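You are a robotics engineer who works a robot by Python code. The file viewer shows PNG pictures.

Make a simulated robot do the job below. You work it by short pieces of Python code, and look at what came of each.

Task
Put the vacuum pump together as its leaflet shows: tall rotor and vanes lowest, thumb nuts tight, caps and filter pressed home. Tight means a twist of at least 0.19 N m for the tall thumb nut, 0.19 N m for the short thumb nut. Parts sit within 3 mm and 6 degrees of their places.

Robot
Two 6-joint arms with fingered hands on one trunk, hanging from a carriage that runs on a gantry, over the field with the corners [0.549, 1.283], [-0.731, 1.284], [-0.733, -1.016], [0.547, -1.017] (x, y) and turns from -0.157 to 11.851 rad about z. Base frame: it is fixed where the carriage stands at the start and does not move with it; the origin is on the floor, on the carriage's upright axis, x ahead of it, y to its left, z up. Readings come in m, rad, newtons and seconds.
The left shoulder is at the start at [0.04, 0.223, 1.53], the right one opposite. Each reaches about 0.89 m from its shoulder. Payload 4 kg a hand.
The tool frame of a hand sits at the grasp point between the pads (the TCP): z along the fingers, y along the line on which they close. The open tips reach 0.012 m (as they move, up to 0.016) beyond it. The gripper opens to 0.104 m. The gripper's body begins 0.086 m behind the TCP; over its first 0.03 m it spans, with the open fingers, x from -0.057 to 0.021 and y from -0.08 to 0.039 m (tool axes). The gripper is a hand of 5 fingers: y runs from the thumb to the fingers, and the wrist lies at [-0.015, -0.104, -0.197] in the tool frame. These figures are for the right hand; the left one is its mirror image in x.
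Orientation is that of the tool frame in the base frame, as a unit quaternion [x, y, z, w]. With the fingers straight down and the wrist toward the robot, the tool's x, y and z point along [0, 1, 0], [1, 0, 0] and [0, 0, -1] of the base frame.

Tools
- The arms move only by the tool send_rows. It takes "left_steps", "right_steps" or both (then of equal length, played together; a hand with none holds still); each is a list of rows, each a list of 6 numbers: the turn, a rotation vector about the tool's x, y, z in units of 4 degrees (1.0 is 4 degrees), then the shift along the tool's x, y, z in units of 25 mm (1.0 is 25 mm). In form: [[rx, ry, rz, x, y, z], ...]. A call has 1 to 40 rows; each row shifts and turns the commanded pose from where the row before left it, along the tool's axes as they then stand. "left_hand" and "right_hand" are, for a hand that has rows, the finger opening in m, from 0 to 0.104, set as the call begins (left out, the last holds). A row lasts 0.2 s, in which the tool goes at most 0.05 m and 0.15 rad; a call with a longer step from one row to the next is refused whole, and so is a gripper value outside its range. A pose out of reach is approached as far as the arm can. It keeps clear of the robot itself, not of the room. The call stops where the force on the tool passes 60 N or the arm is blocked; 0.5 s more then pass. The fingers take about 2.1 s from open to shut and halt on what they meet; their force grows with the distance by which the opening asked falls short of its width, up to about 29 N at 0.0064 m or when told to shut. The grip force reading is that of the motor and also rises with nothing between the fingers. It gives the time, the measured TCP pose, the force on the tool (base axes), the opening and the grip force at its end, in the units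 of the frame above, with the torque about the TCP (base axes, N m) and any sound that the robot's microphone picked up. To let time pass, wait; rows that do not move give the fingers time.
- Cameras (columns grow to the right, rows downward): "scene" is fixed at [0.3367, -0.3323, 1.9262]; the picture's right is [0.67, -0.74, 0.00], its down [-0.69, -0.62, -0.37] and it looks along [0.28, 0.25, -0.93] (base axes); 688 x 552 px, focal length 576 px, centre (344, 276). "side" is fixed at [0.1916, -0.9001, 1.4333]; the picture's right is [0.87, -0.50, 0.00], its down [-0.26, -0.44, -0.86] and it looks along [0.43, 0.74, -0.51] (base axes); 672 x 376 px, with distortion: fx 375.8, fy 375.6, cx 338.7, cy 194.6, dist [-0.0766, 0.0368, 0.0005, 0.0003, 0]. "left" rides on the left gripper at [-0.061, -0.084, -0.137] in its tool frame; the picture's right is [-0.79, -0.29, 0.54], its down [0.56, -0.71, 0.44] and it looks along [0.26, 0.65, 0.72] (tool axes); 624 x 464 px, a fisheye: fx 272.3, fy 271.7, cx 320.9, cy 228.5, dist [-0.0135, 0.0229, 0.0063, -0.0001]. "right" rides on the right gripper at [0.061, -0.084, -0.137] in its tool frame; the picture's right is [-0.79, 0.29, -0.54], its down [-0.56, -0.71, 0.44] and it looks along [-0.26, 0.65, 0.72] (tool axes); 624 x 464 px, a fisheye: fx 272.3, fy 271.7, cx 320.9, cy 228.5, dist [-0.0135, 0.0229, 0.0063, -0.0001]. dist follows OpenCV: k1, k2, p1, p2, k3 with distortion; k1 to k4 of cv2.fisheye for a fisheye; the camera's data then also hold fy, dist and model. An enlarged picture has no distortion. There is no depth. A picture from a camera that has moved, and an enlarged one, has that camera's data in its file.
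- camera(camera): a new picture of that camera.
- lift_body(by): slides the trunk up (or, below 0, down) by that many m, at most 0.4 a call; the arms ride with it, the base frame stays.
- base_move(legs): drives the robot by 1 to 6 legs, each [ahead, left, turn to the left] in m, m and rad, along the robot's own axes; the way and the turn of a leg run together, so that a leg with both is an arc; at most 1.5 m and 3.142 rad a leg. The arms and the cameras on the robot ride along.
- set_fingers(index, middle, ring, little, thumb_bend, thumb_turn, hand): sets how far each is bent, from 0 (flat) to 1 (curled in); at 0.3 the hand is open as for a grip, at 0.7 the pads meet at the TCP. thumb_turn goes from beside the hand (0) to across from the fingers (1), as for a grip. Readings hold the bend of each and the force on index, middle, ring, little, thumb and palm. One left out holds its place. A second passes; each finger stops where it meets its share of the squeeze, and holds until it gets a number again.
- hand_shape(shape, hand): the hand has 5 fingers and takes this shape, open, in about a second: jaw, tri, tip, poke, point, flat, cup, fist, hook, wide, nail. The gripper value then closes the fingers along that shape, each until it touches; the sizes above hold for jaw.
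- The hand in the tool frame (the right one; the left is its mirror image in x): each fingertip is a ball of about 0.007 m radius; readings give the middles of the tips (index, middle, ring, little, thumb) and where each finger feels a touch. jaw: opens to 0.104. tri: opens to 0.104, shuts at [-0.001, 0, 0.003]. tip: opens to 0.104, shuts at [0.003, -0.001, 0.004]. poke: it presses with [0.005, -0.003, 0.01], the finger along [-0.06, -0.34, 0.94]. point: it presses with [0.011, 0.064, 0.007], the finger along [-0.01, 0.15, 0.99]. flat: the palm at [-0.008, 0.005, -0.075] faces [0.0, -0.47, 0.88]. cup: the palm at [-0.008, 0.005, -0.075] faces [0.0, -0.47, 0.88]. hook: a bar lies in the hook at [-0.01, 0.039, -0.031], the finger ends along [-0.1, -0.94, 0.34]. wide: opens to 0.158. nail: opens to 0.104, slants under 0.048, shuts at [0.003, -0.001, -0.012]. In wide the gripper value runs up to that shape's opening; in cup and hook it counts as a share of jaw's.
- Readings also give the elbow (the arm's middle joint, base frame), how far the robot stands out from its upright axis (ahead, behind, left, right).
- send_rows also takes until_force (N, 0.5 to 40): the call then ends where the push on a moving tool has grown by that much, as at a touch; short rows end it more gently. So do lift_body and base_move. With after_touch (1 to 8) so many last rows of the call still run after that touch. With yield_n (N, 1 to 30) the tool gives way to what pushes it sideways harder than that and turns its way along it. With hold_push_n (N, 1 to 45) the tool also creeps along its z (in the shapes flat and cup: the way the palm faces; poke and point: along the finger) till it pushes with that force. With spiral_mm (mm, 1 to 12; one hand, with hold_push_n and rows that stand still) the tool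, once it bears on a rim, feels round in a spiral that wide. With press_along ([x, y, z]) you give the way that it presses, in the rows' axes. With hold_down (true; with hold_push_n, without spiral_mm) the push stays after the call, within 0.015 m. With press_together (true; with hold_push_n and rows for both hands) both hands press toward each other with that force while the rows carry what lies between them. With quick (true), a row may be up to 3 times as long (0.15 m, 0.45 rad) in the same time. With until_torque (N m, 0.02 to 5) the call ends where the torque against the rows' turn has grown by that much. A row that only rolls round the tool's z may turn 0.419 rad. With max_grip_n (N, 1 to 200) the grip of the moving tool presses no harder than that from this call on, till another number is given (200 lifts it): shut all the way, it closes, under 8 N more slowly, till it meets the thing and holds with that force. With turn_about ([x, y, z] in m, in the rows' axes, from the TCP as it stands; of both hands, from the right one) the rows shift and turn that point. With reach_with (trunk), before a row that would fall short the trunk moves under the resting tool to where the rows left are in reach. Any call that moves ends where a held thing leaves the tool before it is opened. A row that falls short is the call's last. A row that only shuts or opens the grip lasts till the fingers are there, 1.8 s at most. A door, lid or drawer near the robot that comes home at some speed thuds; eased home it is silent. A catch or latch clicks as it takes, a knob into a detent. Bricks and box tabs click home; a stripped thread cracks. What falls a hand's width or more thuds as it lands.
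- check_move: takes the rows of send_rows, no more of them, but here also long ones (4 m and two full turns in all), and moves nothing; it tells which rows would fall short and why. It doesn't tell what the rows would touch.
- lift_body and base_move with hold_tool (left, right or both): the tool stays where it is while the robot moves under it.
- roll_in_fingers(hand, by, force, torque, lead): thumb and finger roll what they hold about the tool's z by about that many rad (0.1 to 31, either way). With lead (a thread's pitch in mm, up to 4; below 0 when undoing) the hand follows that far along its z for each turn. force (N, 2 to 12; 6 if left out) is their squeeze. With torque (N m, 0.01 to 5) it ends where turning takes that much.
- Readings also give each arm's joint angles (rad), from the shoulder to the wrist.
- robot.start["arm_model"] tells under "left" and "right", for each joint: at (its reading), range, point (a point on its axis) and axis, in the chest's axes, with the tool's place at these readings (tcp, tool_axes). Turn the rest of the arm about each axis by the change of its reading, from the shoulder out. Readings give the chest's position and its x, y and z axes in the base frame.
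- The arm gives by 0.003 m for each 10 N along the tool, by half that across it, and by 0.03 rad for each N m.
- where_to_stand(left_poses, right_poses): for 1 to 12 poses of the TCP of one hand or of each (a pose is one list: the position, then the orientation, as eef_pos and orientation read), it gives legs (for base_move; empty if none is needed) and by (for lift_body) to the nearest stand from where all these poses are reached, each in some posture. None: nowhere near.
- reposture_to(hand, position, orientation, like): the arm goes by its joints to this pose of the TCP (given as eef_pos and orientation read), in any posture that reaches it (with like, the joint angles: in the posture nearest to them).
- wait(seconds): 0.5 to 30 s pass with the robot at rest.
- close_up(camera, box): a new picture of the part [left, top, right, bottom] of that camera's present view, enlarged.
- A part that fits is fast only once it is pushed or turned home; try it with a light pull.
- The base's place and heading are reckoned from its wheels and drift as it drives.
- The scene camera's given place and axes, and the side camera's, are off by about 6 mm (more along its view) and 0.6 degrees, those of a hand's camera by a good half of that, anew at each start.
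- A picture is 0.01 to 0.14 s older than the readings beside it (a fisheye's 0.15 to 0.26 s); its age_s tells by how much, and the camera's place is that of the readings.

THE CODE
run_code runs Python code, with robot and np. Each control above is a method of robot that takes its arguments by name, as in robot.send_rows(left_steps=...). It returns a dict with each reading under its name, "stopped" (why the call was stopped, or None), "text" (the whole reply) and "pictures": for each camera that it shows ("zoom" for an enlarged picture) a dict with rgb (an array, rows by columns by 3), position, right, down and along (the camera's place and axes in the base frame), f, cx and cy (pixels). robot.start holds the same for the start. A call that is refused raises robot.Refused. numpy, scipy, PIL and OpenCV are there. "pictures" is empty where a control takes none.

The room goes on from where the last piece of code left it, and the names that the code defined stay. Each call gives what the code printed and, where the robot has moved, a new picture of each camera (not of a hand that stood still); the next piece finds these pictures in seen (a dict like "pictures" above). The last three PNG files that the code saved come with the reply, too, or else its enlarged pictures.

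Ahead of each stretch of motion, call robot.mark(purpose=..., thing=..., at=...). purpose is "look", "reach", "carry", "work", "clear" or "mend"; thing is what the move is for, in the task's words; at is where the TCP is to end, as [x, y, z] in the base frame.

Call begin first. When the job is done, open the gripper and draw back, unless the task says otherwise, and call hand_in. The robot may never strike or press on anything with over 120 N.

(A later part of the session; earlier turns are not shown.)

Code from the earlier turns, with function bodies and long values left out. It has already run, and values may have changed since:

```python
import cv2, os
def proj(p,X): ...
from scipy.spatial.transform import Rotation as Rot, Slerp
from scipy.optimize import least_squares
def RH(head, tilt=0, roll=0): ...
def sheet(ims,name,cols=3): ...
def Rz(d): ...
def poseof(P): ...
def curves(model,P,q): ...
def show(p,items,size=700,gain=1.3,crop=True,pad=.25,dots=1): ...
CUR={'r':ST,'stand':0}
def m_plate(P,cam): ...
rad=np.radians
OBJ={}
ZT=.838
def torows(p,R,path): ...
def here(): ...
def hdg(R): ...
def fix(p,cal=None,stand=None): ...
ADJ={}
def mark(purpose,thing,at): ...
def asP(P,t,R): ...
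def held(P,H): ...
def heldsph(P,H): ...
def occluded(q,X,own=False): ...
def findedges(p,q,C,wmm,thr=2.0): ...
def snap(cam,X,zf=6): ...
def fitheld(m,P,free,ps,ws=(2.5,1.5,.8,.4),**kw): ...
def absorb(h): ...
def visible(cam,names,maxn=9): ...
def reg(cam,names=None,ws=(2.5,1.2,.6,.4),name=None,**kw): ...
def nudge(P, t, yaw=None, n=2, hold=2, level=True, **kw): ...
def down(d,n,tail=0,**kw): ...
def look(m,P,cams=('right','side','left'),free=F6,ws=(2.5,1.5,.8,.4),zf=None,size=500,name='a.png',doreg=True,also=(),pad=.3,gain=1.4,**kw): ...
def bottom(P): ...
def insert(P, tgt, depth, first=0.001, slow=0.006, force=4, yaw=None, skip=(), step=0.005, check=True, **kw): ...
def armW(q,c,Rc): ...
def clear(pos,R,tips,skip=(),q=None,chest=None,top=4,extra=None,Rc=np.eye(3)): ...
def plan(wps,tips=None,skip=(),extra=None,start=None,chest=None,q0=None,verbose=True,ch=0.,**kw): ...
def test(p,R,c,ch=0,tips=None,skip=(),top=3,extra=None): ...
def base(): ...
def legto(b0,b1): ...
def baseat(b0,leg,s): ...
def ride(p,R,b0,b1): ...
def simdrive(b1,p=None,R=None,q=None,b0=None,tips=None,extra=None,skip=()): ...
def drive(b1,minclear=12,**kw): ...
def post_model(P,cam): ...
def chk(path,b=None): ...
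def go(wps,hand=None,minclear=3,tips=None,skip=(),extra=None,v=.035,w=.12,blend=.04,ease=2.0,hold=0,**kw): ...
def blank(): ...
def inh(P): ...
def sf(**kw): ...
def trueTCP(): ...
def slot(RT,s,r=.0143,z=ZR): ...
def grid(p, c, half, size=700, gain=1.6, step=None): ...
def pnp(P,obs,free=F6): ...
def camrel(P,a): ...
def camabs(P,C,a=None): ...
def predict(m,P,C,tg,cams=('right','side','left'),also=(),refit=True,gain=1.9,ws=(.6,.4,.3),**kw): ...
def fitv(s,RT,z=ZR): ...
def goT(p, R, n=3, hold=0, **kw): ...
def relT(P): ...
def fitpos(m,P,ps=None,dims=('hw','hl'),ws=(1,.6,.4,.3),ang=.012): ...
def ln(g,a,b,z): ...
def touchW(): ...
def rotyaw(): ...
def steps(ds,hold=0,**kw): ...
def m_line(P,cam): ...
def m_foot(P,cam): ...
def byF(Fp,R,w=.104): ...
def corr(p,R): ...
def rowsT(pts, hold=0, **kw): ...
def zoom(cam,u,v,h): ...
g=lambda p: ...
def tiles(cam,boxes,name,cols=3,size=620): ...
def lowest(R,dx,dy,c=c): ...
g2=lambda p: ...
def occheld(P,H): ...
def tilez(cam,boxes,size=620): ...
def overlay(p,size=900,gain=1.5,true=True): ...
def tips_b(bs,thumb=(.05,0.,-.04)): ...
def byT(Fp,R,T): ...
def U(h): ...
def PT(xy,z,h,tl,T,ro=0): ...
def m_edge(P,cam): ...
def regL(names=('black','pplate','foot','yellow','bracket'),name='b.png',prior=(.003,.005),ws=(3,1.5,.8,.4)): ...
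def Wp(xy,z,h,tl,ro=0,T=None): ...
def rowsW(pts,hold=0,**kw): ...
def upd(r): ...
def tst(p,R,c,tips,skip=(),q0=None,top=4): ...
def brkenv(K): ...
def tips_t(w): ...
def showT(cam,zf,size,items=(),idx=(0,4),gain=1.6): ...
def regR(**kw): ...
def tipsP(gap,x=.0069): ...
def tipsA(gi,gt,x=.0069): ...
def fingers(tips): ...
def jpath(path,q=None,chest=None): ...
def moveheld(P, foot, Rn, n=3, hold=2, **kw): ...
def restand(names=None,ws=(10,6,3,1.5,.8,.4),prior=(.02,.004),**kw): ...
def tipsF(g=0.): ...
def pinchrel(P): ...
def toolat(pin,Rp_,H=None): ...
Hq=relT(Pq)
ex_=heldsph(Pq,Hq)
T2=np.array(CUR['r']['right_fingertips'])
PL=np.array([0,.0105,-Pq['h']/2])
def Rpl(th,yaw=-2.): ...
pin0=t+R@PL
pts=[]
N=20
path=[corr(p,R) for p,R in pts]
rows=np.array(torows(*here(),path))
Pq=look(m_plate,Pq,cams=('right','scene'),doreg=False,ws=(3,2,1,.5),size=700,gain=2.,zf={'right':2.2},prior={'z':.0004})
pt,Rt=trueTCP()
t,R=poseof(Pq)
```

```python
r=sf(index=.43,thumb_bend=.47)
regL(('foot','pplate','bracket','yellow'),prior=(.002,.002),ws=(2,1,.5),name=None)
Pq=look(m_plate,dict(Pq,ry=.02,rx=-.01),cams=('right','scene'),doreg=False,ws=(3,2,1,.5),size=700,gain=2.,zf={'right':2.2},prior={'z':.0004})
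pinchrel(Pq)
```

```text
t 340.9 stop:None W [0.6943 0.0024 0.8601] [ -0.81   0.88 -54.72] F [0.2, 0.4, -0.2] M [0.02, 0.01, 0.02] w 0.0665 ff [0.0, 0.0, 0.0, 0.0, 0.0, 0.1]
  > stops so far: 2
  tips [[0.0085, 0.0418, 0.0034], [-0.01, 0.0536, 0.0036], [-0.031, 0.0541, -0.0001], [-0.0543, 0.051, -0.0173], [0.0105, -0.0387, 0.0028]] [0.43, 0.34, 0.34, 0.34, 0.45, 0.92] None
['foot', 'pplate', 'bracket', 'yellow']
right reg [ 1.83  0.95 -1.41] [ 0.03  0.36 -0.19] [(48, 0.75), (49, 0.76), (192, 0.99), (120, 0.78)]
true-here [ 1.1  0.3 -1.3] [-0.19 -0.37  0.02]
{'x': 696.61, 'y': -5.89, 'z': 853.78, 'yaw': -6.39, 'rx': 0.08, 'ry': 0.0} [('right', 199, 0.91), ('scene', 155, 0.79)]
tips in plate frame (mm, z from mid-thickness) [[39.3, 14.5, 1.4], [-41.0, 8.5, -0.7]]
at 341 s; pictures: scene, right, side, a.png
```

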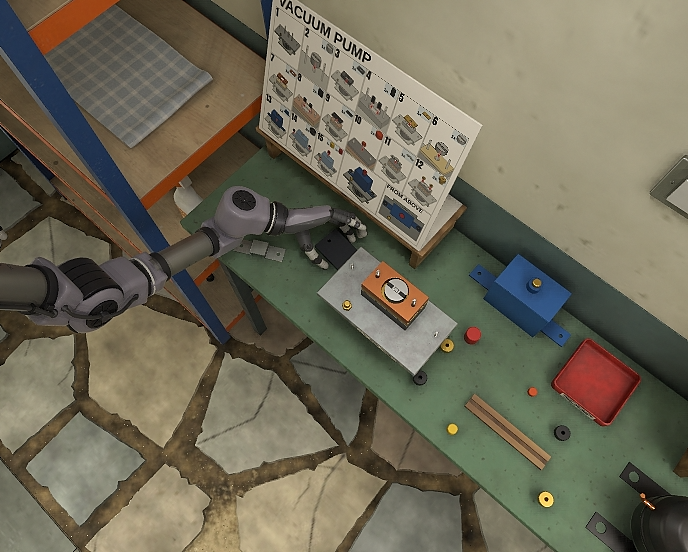

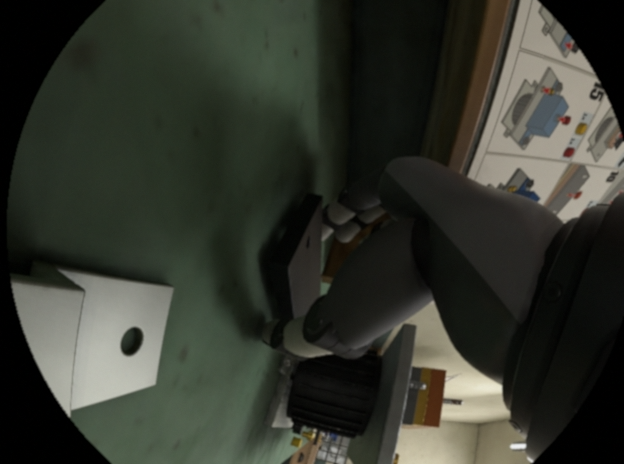

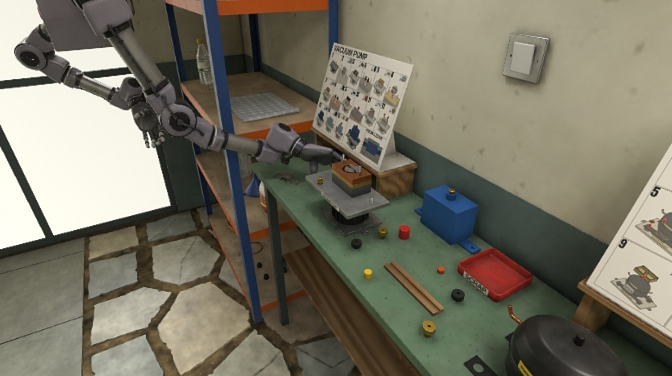

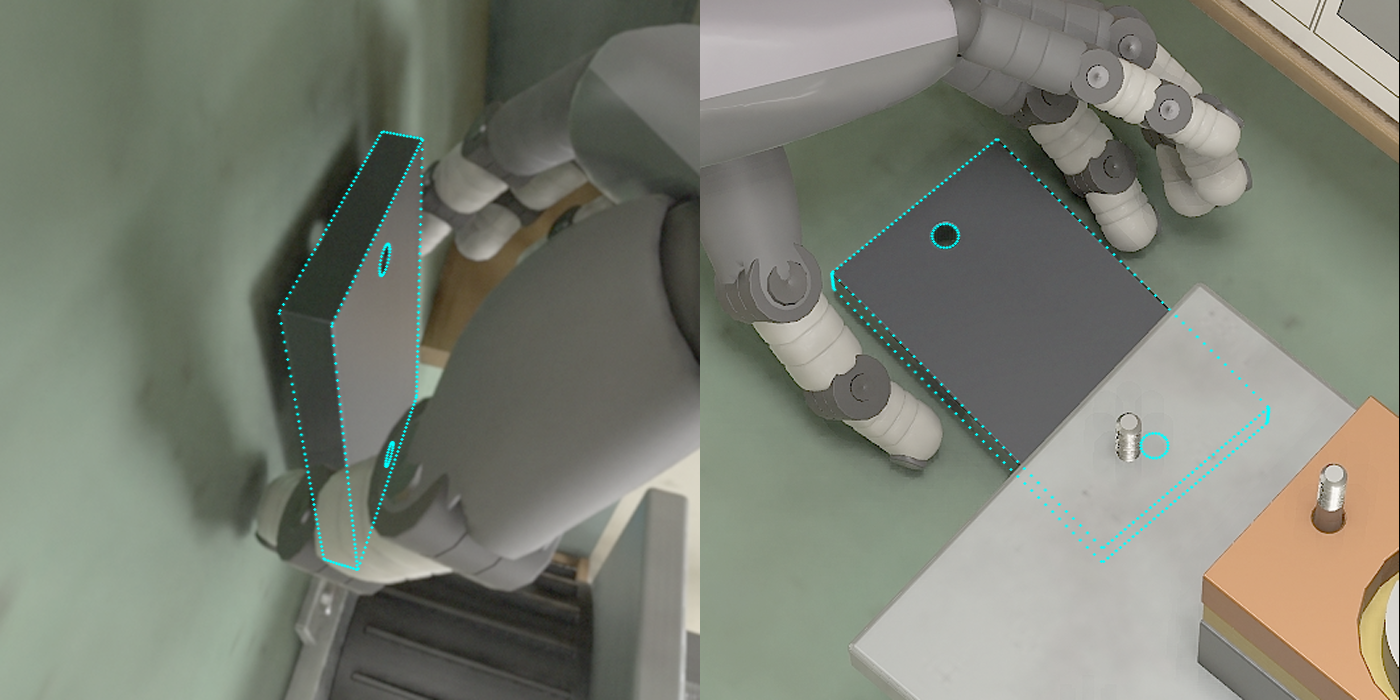

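```python
r=sf(index=.63,thumb_bend=.52)
regL(('foot','pplate','bracket','yellow'),prior=(.002,.002),ws=(2,1,.5),name=None)
T=np.array(CUR['r']['right_fingertips']);dx=(T[0,1]+T[4,1])/2-.0023
Pq=look(m_plate,dict(Pq,x=Pq['x']+dx,yaw=Pq['yaw']-dx*10,z=.8542),cams=('right','scene'),doreg=False,ws=(3,2,1,.5),size=700,gain=2.,zf={'right':2.2},prior={'z':.0004})
pinchrel(Pq);pt,Rt=trueTCP();t,R=poseof(Pq)
print([np.round(((np.array(a)@Rt.T+pt-t)@R+[0,0,Pq['h']/2])*1000,1) for a in CUR['r']['right_touch'] if a is not None])
```

```text
t 342.0 stop:None W [0.6946 0.0026 0.86  ] [ -0.92   1.03 -54.64] F [1.8, 1.1, -0.2] M [0.04, -0.04, 0.02] w 0.0537 ff [6.3, 0.2, 0.0, 0.0, 5.2, 0.1]
  > stops so far: 2
  tips [[0.0081, 0.0316, 0.0047], [-0.01, 0.0536, 0.0036], [-0.031, 0.0541, -0.0001], [-0.0543, 0.051, -0.0173], [0.0091, -0.0373, 0.004]] [0.5, 0.34, 0.34, 0.34, 0.48, 0.94] [[0.0089, 0.0275, 0.0045], None, None, None, [0.0087, -0.0313, 0.0031]]
['foot', 'pplate', 'bracket', 'yellow']
right reg [ 1.89  0.92 -1.48] [ 0.04  0.37 -0.18] [(61, 0.44), (55, 0.62), (192, 0.99), (120, 0.8)]
true-here [ 1.   0.2 -1.4] [-0.18 -0.37  0.03]
{'x': 692.58, 'y': -6.47, 'z': 853.69, 'yaw': -5.91, 'rx': 0.51, 'ry': 0.04} [('right', 186, 0.91), ('scene', 109, 0.88)]
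tips in plate frame (mm, z from mid-thickness) [[33.6, 13.0, 0.8], [-35.2, 8.4, -0.5]]
[array([29.4, 13.3,  0.2]), array([-29.3,   9.4,   0.4])]
at 342 s; pictures: scene, right, side, a.png
```

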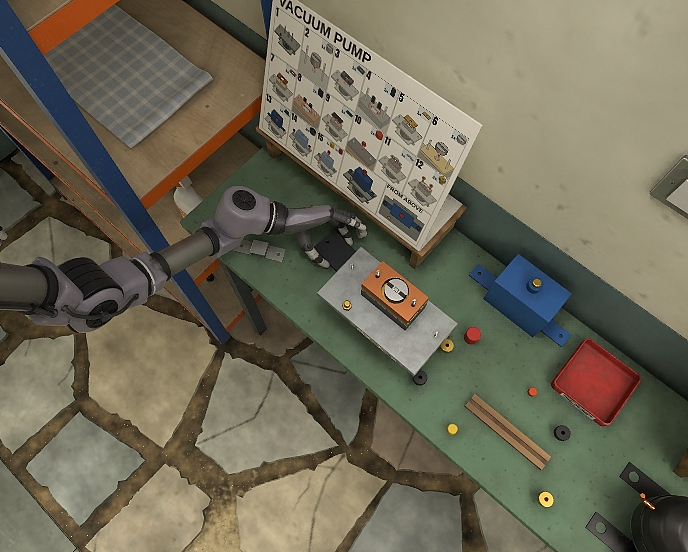

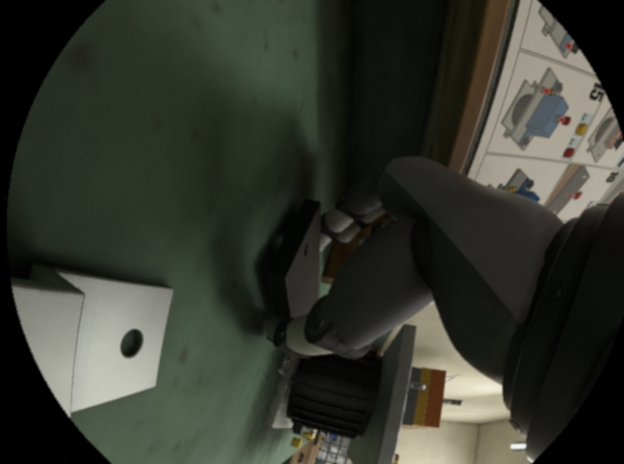

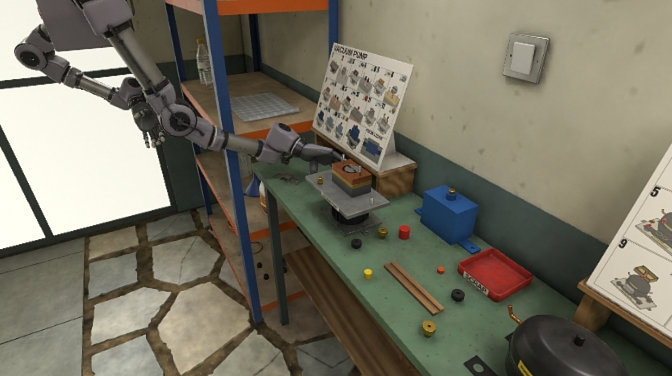

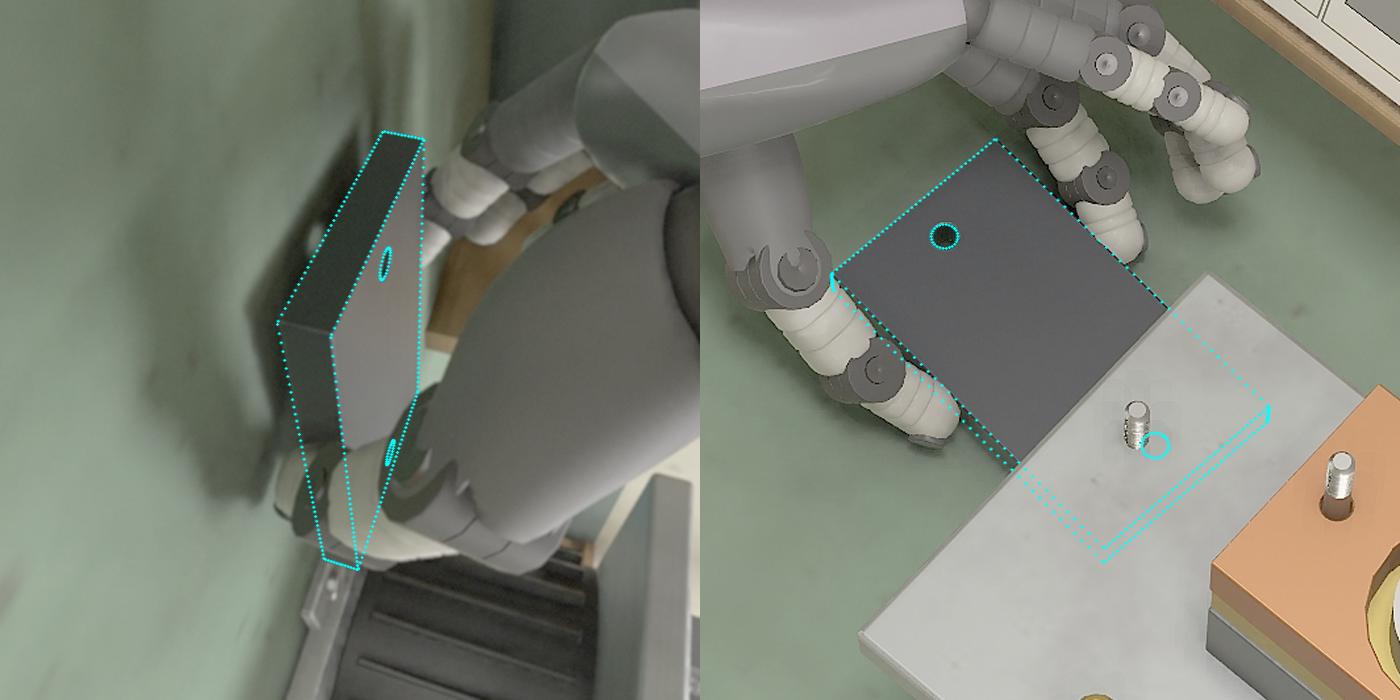

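```python
r=sf(thumb_bend=.55)
regL(('foot','pplate','bracket','yellow'),prior=(.002,.002),ws=(2,1,.5),name=None)
T0_=T;T=np.array(CUR['r']['right_fingertips']);dx=(T[0,1]+T[4,1]-T0_[0,1]-T0_[4,1])/2
Pq=look(m_plate,dict(Pq,x=Pq['x']+dx,z=.8542),cams=('right','scene'),doreg=False,ws=(3,2,1,.5),size=700,gain=2.,zf={'right':2.2},prior={'z':.0004})
pinchrel(Pq);pt,Rt=trueTCP();t,R=poseof(Pq)
print([np.round(((np.array(a)@Rt.T+pt-t)@R+[0,0,Pq['h']/2])*1000,1) for a in CUR['r']['right_touch'] if a is not None])
```

```text
t 342.9 stop:None W [0.6934 0.0022 0.8616] [ -0.99   0.89 -54.64] F [-1.3, 1.4, 1.1] M [0.01, 0.01, -0.03] w 0.0532 ff [7.0, 0.1, 0.0, 0.0, 7.6, 0.0]
  > stops so far: 2
  tips [[0.0082, 0.0319, 0.0063], [-0.01, 0.0536, 0.0036], [-0.031, 0.0541, -0.0001], [-0.0543, 0.051, -0.0173], [0.0086, -0.0356, 0.004]] [0.5, 0.34, 0.34, 0.34, 0.45, 0.94] [[0.0098, 0.0271, 0.0044], None, None, None, [0.0086, -0.0311, 0.0043]]
['foot', 'pplate', 'bracket', 'yellow']
right reg [ 0.38  1.83 -1.17] [-0.05  0.03 -0.09] [(81, 0.52), (65, 0.74), (194, 0.91), (121, 0.81)]
true-here [ 1.4  0.7 -2.6] [-0.09 -0.03 -0.05]
{'x': 692.01, 'y': -6.54, 'z': 853.99, 'yaw': -5.57, 'rx': 0.18, 'ry': -0.58} [('right', 180, 0.88), ('scene', 102, 0.72)]
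tips in plate frame (mm, z from mid-thickness) [[33.8, 11.7, -0.3], [-33.7, 8.5, 0.4]]
[array([28.8, 13.8, -0.6]), array([-29.1,   8.7,   0.2])]
at 343 s; pictures: scene, side, a.png
```

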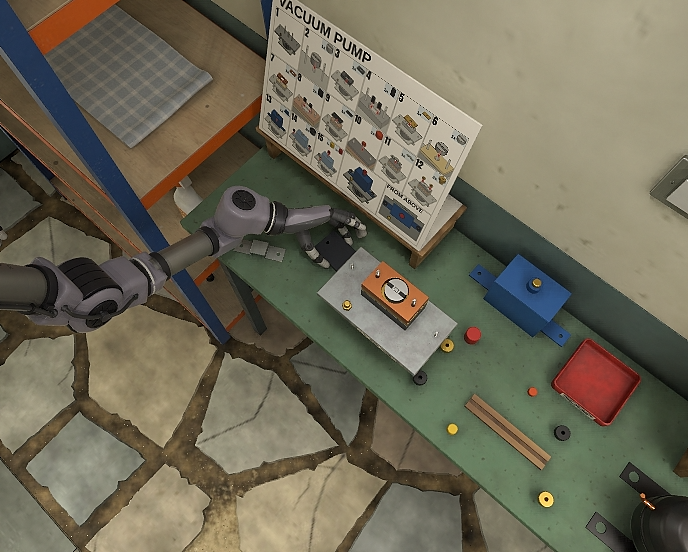

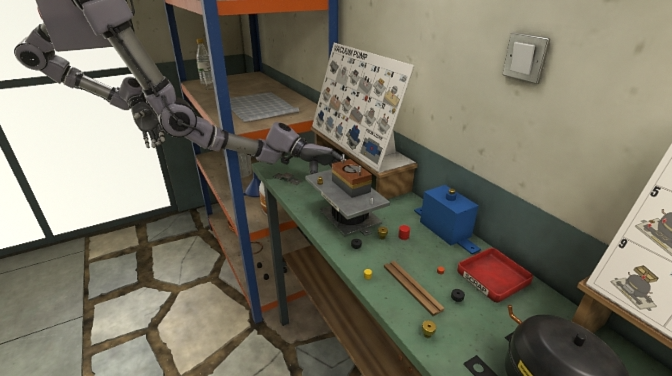

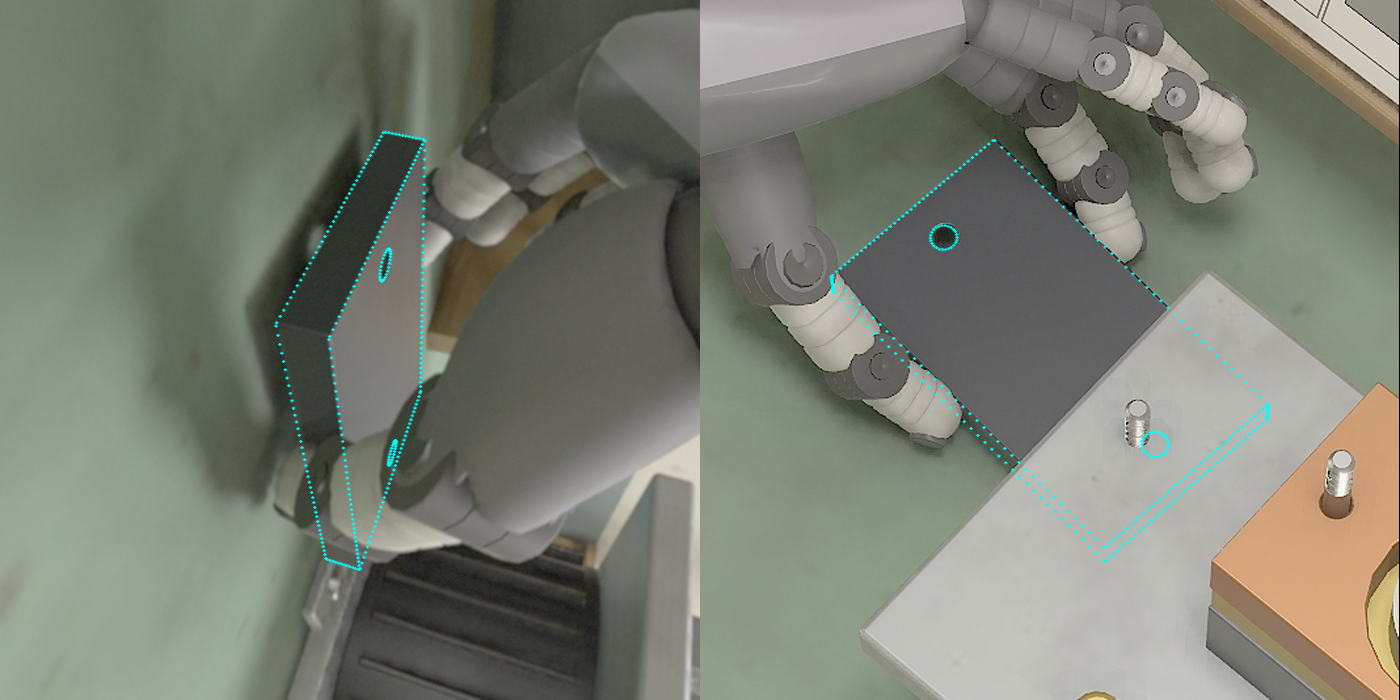

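```python
p=look.ps[1];q=fix(p);C=curves(m_plate,Pq,q);uv=proj(q,np.vstack(C));cc=(uv.max(0)+uv.min(0))/2;h=max((uv.max(0)-uv.min(0)).max()*.8,40);H_,W_=p['rgb'].shape[:2]
x0,y0,x1,y1=int(max(0,cc[0]-h)),int(max(0,cc[1]-h)),int(min(W_,cc[0]+h)),int(min(H_,cc[1]+h));s=700/max(x1-x0,y1-y0)
pt,Rt=trueTCP();t,R=poseof(Pq)
def back(u,v,xt):
    U=np.array([(u-700)/s+x0,v/s+y0]);f=lambda a:proj(q,(pt+Rt@[xt,a[0],a[1]])[None])[0]-U
    a=least_squares(f,[0,0.]).x;X=pt+Rt@[xt,a[0],a[1]];return np.round(a*1000,1),np.round((R.T@(X-t))*1000,1)
for nm,u,v,xt in(('iDIP',1105,176,.0015),('iPIP',1051,97,.001),('tIP',881,366,.0),('tMP',804,265,-.002)): print(nm,back(u,v,xt))
print('px/mm',np.linalg.norm(proj(q,(t+[.001,0,0])[None])-proj(q,t[None]))*s)
```

```text
iDIP (array([38.7, -9.1]), array([39.8, 21. ,  9.2]))
iPIP (array([ 40.7, -34.7]), array([40.2, 41.7, 24.3]))
tIP (array([-41. , -15.9]), array([-40.1,  19.4,  13.9]))
tMP (array([-39.8, -49.6]), array([-41. ,  45.8,  34.9]))
px/mm 3.6824382249538403
at 343 s; pictures: none, as the robot has not moved
```

```python
Hq=relT(Pq);ex_=heldsph(Pq,Hq);T2=np.array(CUR['r']['right_fingertips'])
PL=np.array([0,.011,-Pq['h']/2])
t,R=poseof(Pq);pin0=t+R@PL;print(pin0)
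pts=[];N=20
for k in range(1,N+1):
    s=k/N;s2=s-np.sin(2*np.pi*s)/(2*np.pi)*.6;th=102*s2
    h=max(.0113+.006*min(1,k/2),.063*np.sin(rad(min(th,95)))+.005*abs(np.cos(rad(th)))+.010-.003*s2**3)
    y=pin0[1]+(.185-pin0[1])*min(1,s2*1.05);x=pin0[0]+(.680-pin0[0])*min(1,s2*8)
    pts.append(toolat([x,y,ZT+h],Rpl(th,-5.5+3.5*s2)))
path=[corr(p,R) for p,R in pts]
plan(pts,tips=T2,extra=ex_,blend=.0001);tt=chk(path);print(tt);print(hdg(pts[-1][1]),pts[-1][0])
assert plan.worst>4 and tt.startswith('every')
mark('mend','black cover plate',pts[-1][0])
rowsT(pts,hold=2)
print(CUR['r']['right_fingertips'],CUR['r']['right_touch'])
ADJ.pop('right',None)
Pq2=held(Pq,Hq)
pin=here()[0]
ps=[snap('right',pin,2),snap('scene',pin,6),snap('side',pin,6),snap('left',pin,6)]
sheet([cv2.resize((255*(p['rgb']/255.)**(1/1.8)).astype(np.uint8),None,fx=800/p['rgb'].shape[1],fy=800/p['rgb'].shape[1],interpolation=cv2.INTER_CUBIC) for p in ps],'a.png',2)
```

```text
[0.6931 0.0044 0.8491]
17 rows ikerr 0.0000 margins [1.24 0.39 0.87 1.59 1.01 2.47] |j6|>0.74 qend [ 0.11  0.28  1.46  1.13 -0.85 -0.05] 
   [(7.8, 'table', 'held', 0.88), (9.2, 'shelf', 'l', 0.0), (17.2, 'tabs', 'held', 0.0), (18.7, 'leaflet', 'l', 0.0), (19.1, 'bracket', 'held', 0.56), (35.4, 'foot', 'held', 0.0)]
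every row is in reach
[-3.2108  4.3363 47.1765] [0.6816 0.1756 0.9054]
t 347.4 stop:None W [0.6798 0.1749 0.9082] [-3.48  4.32 47.46] F [-0.3, 0.5, -4.6] M [-0.06, 0.01, -0.01] w 0.0532 ff [7.0, 0.0, 0.0, 0.0, 7.2, 0.0]
  > right joints allow a turn about the tool's z of: [2.618, -1.047]
  > stops so far: 2
[[0.0082, 0.0319, 0.0063], [-0.01, 0.0536, 0.0036], [-0.031, 0.0541, -0.0001], [-0.0543, 0.051, -0.0173], [0.0066, -0.036, 0.0043]] [[0.0081, 0.0266, 0.005], None, None, None, [0.0068, -0.0312, 0.0038]]
at 347 s; pictures: scene, right, side, a.png
```

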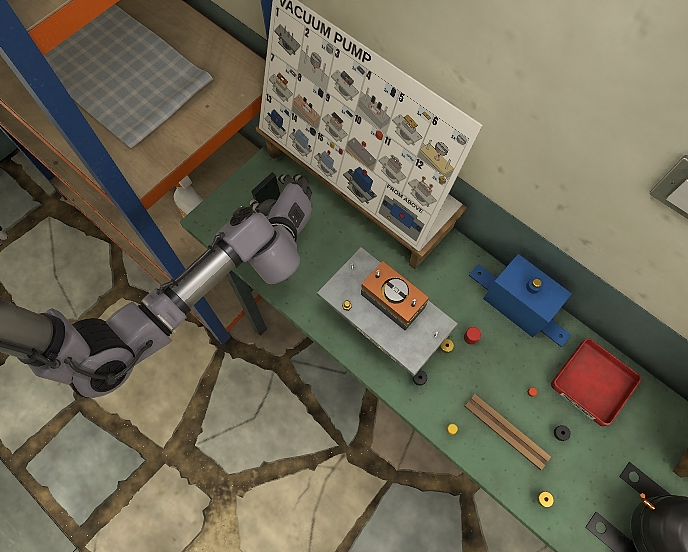

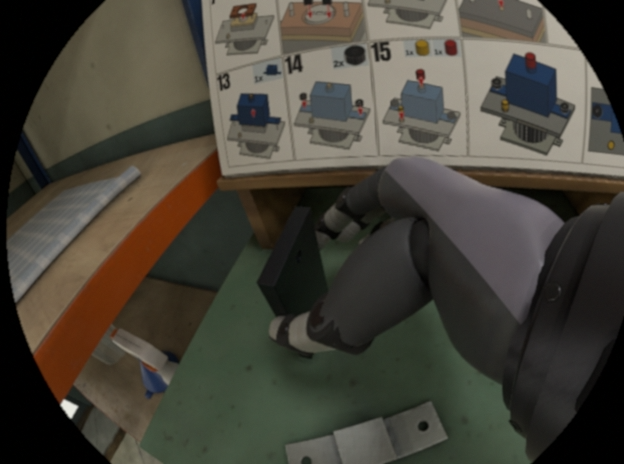

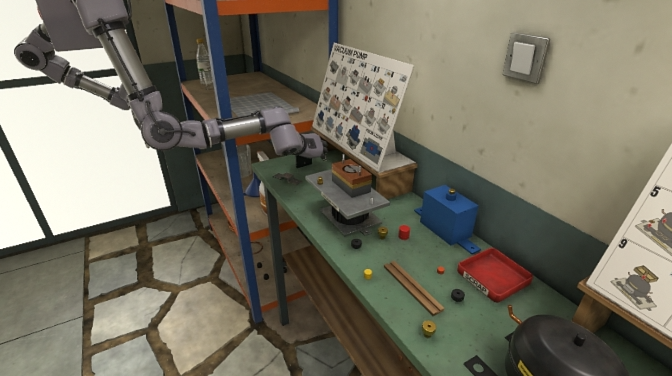

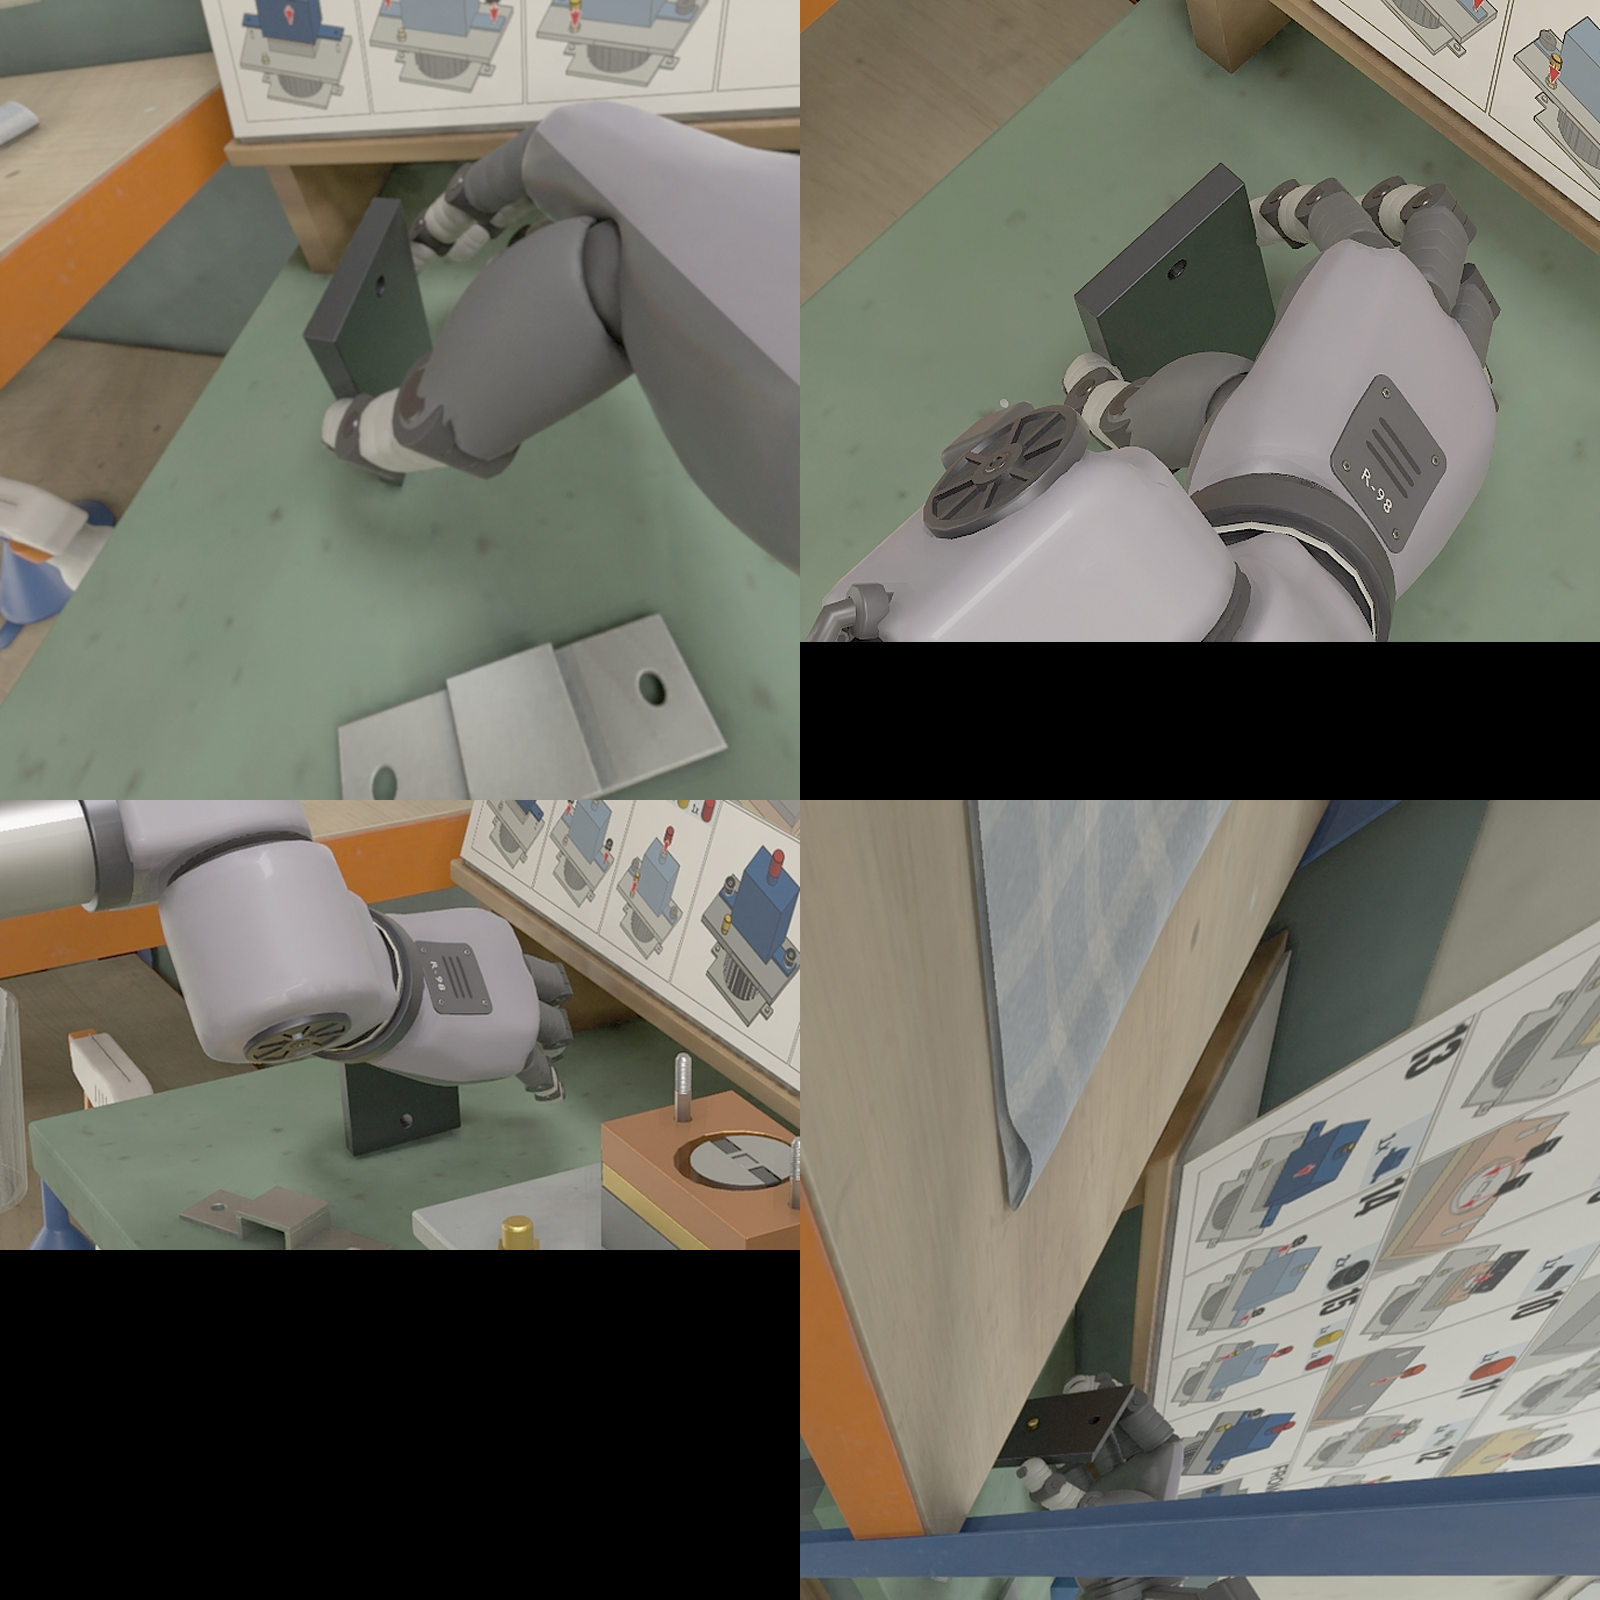

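```python
regL(('bracket',),prior=(.002,.001),ws=(3,1.5,.8,.4),name=None)
pt,Rt=trueTCP();Pq2=asP(Pq,pt+Rt@Hq[0],Rt@Hq[1])
def rotpin(P,a):
    t,R=poseof(P);pin=t+R@PL;R2=R@Rot.from_euler('x',a,degrees=True).as_matrix();return asP(P,pin-R2@PL,R2)
def angle(P):
    R=poseof(P)[1];return np.round([np.degrees(np.arctan2(R[2,1],(Rz(2)@R)[1,1]))%360,np.degrees(np.arctan2(R[1,0],R[0,0])),np.degrees(np.arcsin(R[2,0]))],2)
def state(P):
    pt,Rt=trueTCP();t,R=poseof(P);pinchrel(P)
    print('contacts',[np.round(((np.array(a)@Rt.T+pt-t)@R+[0,0,P['h']/2])*1000,1).tolist() for a in CUR['r']['right_touch'] if a is not None],'turn,yaw,pitch',angle(P))
    print('lowest corners',np.round(sorted([(t+R@[sx*P['hw'],sy*P['hl'],sz])[2]-ZT for sx in(-1,1) for sy in(-1,1) for sz in(0,-P['h'])])[:4],4))
ps=[snap('right',pin,2.2),snap('scene',pin,6),snap('side',pin,6)]
sheet([show(p,[(m_plate,Pq2)],620,gain=2,dots=.6) for p in ps],'b.png')
Pq3=look(m_plate,rotpin(Pq2,-4),cams=('right','scene','side'),doreg=False,ws=(5,3,2,1,.5),size=620,gain=2.,zf={'right':2.2})
state(Pq3)
```

```text
['bracket']
right reg [ 2.12 -0.85  1.68] [ 0.   -0.   -0.41] [(440, 0.79)]
true-here [ 1.9 -0.9  0.7] [-0.41  0.    0.  ]
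{'x': 680.6, 'y': 179.85, 'z': 895.41, 'yaw': 1.04, 'rx': 93.14, 'ry': -3.34} [('right', 162, 0.28), ('scene', 165, 0.92), ('side', 92, 0.64)]
tips in plate frame (mm, z from mid-thickness) [[34.3, 15.7, 0.6], [-33.7, 14.4, 1.3]]
contacts [[28.9, 16.4, 1.4], [-28.9, 15.0, 1.6]] turn,yaw,pitch [93.2  -2.22  3.09]
lowest corners [0.004  0.0045 0.0071 0.0076]
at 347 s; pictures: b.png, a.png
```

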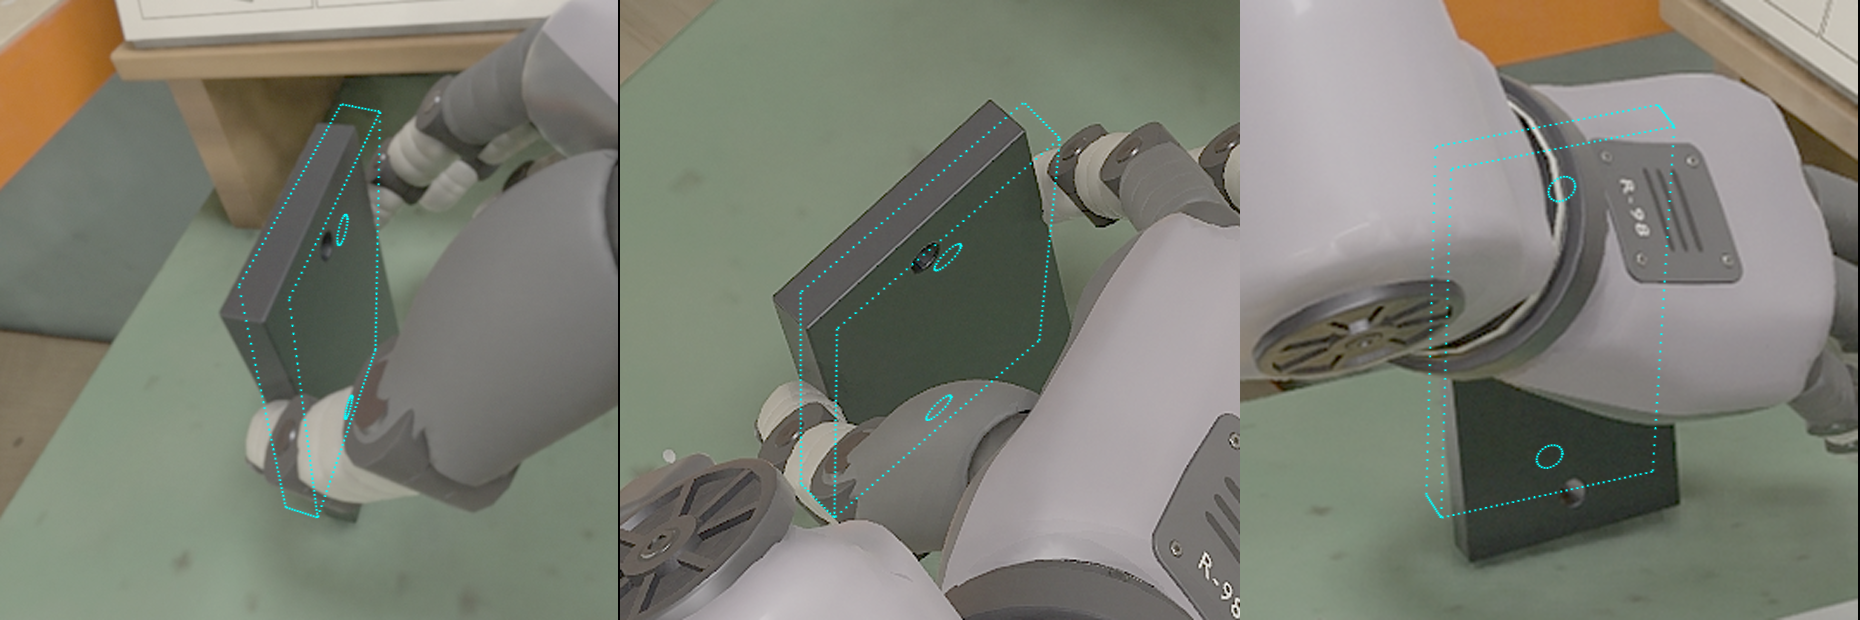

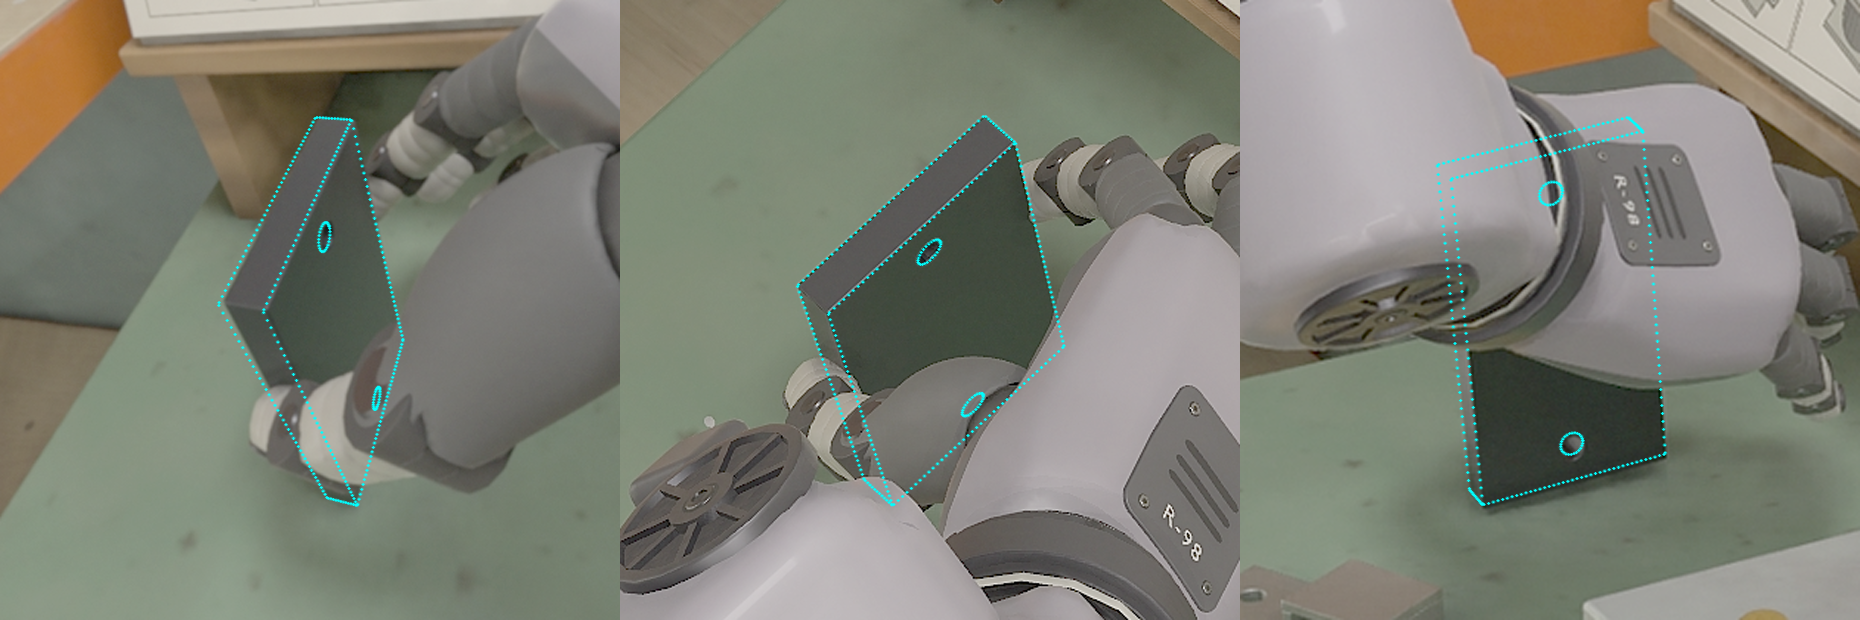

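```python
K=OBJ['bracket'];corner=np.array([K['x'],K['y'],0])+Rz(np.degrees(K['yaw']))@[K['hw'],K['bl'],0];print(corner)
yE=corner[1]+.0885;xE=corner[0]
T2=np.array(CUR['r']['right_fingertips']);PINW=(T2[0]+T2[4])/2;LP=.0675;print(PINW)
def arcpose(phi,dr=0.,LP=None):
    LP=LP or globals()['LP'];f=rad(phi);pin=np.array([xE,yE-(LP+dr)*np.cos(f)+.0034*np.sin(f),ZT+(LP+dr)*np.sin(f)+.0034*np.cos(f)])
    ro=max(-2,47*(phi-15)/75);R=RH(-1.5,1.3,ro);return pin-R@PINW,R
Hq=relT(Pq3);ex_=heldsph(Pq3,Hq)
p1,R1=arcpose(90,.006)
pts=[arcpose(f) for f in(90,75,60,45,30,20,9.5)]
plan([(p1,R1)],tips=T2,extra=ex_);
path=plan(pts,tips=T2,start=(p1,R1),q0=plan.q,blend=.001);print(chk([(p1,R1)]+pts))
mark('mend','black cover plate',p1)
go([corr(p1,R1)],tips=T2,extra=ex_,skip=('table',),v=.022,ease=2.5,hold=2)
regL(('bracket',),prior=(.002,.001),ws=(3,1.5,.8,.4),name=None)
pt,Rt=trueTCP();Pq4=asP(Pq,pt+Rt@Hq[0],Rt@Hq[1])
Pq4=look(m_plate,Pq4,cams=('right','scene','side'),doreg=False,ws=(4,2,1,.5),size=620,gain=2.,zf={'right':2.2})
state(Pq4);print(np.round((pt-p1)*1000,1))
```

```text
[0.6018 0.1526 0.    ]
[ 0.0074 -0.002   0.0053]
5 rows ikerr 0.0000 margins [1.04 0.56 0.75 1.74 1.09 2.9 ] |j6|>0.85 qend [-0.11  0.16  1.76  0.92 -0.92  0.1 ] 
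   [(3.6, 'table', 'held', 0.0), (20.0, 'shelf', 'm', 0.0), (28.7, 'leaflet', 'm', 0.0), (40.7, 'bracket', 'held', 0.47), (57.4, 'plate', 'arm', 0.0), (78.1, 'rack1', 'i', 0.94)]
10 rows ikerr 0.0000 margins [1.04 0.27 0.7  1.94 0.99 2.88] |j6|>0.90 qend [-0.09 -0.13  1.66 -0.18 -0.9   0.03] 
   [(5.3, 'bracket', 't', 0.94), (7.2, 'table', 'i', 0.94), (58.9, 'post', 'arm', 0.94), (78.9, 'rack1', 'i', 0.0), (91.5, 'shelf', 'm', 0.17), (98.5, 'leaflet', 'm', 0.22)]
every row is in reach
8 rows ikerr 0.0000 margins [1.04 0.56 0.75 1.74 1.09 2.91] |j6|>0.85 qend [-0.12  0.16  1.76  0.93 -0.92  0.09] 
   [(19.6, 'shelf', 'm', 0.0), (28.3, 'leaflet', 'm', 0.0), (40.4, 'bracket', 'held', 0.5), (57.1, 'plate', 'arm', 0.0), (77.0, 'rack1', 'i', 0.94), (83.3, 'legL', 'm', 0.28)]
t 349.5 stop:None W [0.602  0.2362 0.906 ] [-0.82  1.33 46.65] F [0.7, -0.7, -4.1] M [-0.08, -0.02, 0.0] w 0.0532 ff [7.1, 0.0, 0.1, 0.0, 7.1, 0.1]
  > right joints allow a turn about the tool's z of: [1.92, -2.443]
  > stops so far: 2
  miss mm [ 0.33 -0.29 -3.01] deg [-0.37 -0.03  0.26]
['bracket']
right reg [0.45 0.41 1.97] [-0.    0.   -0.52] [(189, 0.91)]
true-here [0.9 0.5 2.3] [-0.52 -0.   -0.  ]
{'x': 601.76, 'y': 242.01, 'z': 891.58, 'yaw': 0.33, 'rx': 91.25, 'ry': 0.5} [('right', 142, 0.3), ('scene', 158, 0.92), ('side', 127, 0.93)]
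tips in plate frame (mm, z from mid-thickness) [[33.2, 19.0, 0.6], [-34.7, 17.7, 1.2]]
contacts [[28.6, 20.0, 2.6], [-28.6, 17.7, 1.7]] turn,yaw,pitch [91.25  0.31  0.01]
lowest corners [0.0016 0.0016 0.0018 0.0018]
[-0.7  1.1 -1.4]
at 350 s; pictures: scene, right, side, a.png
```

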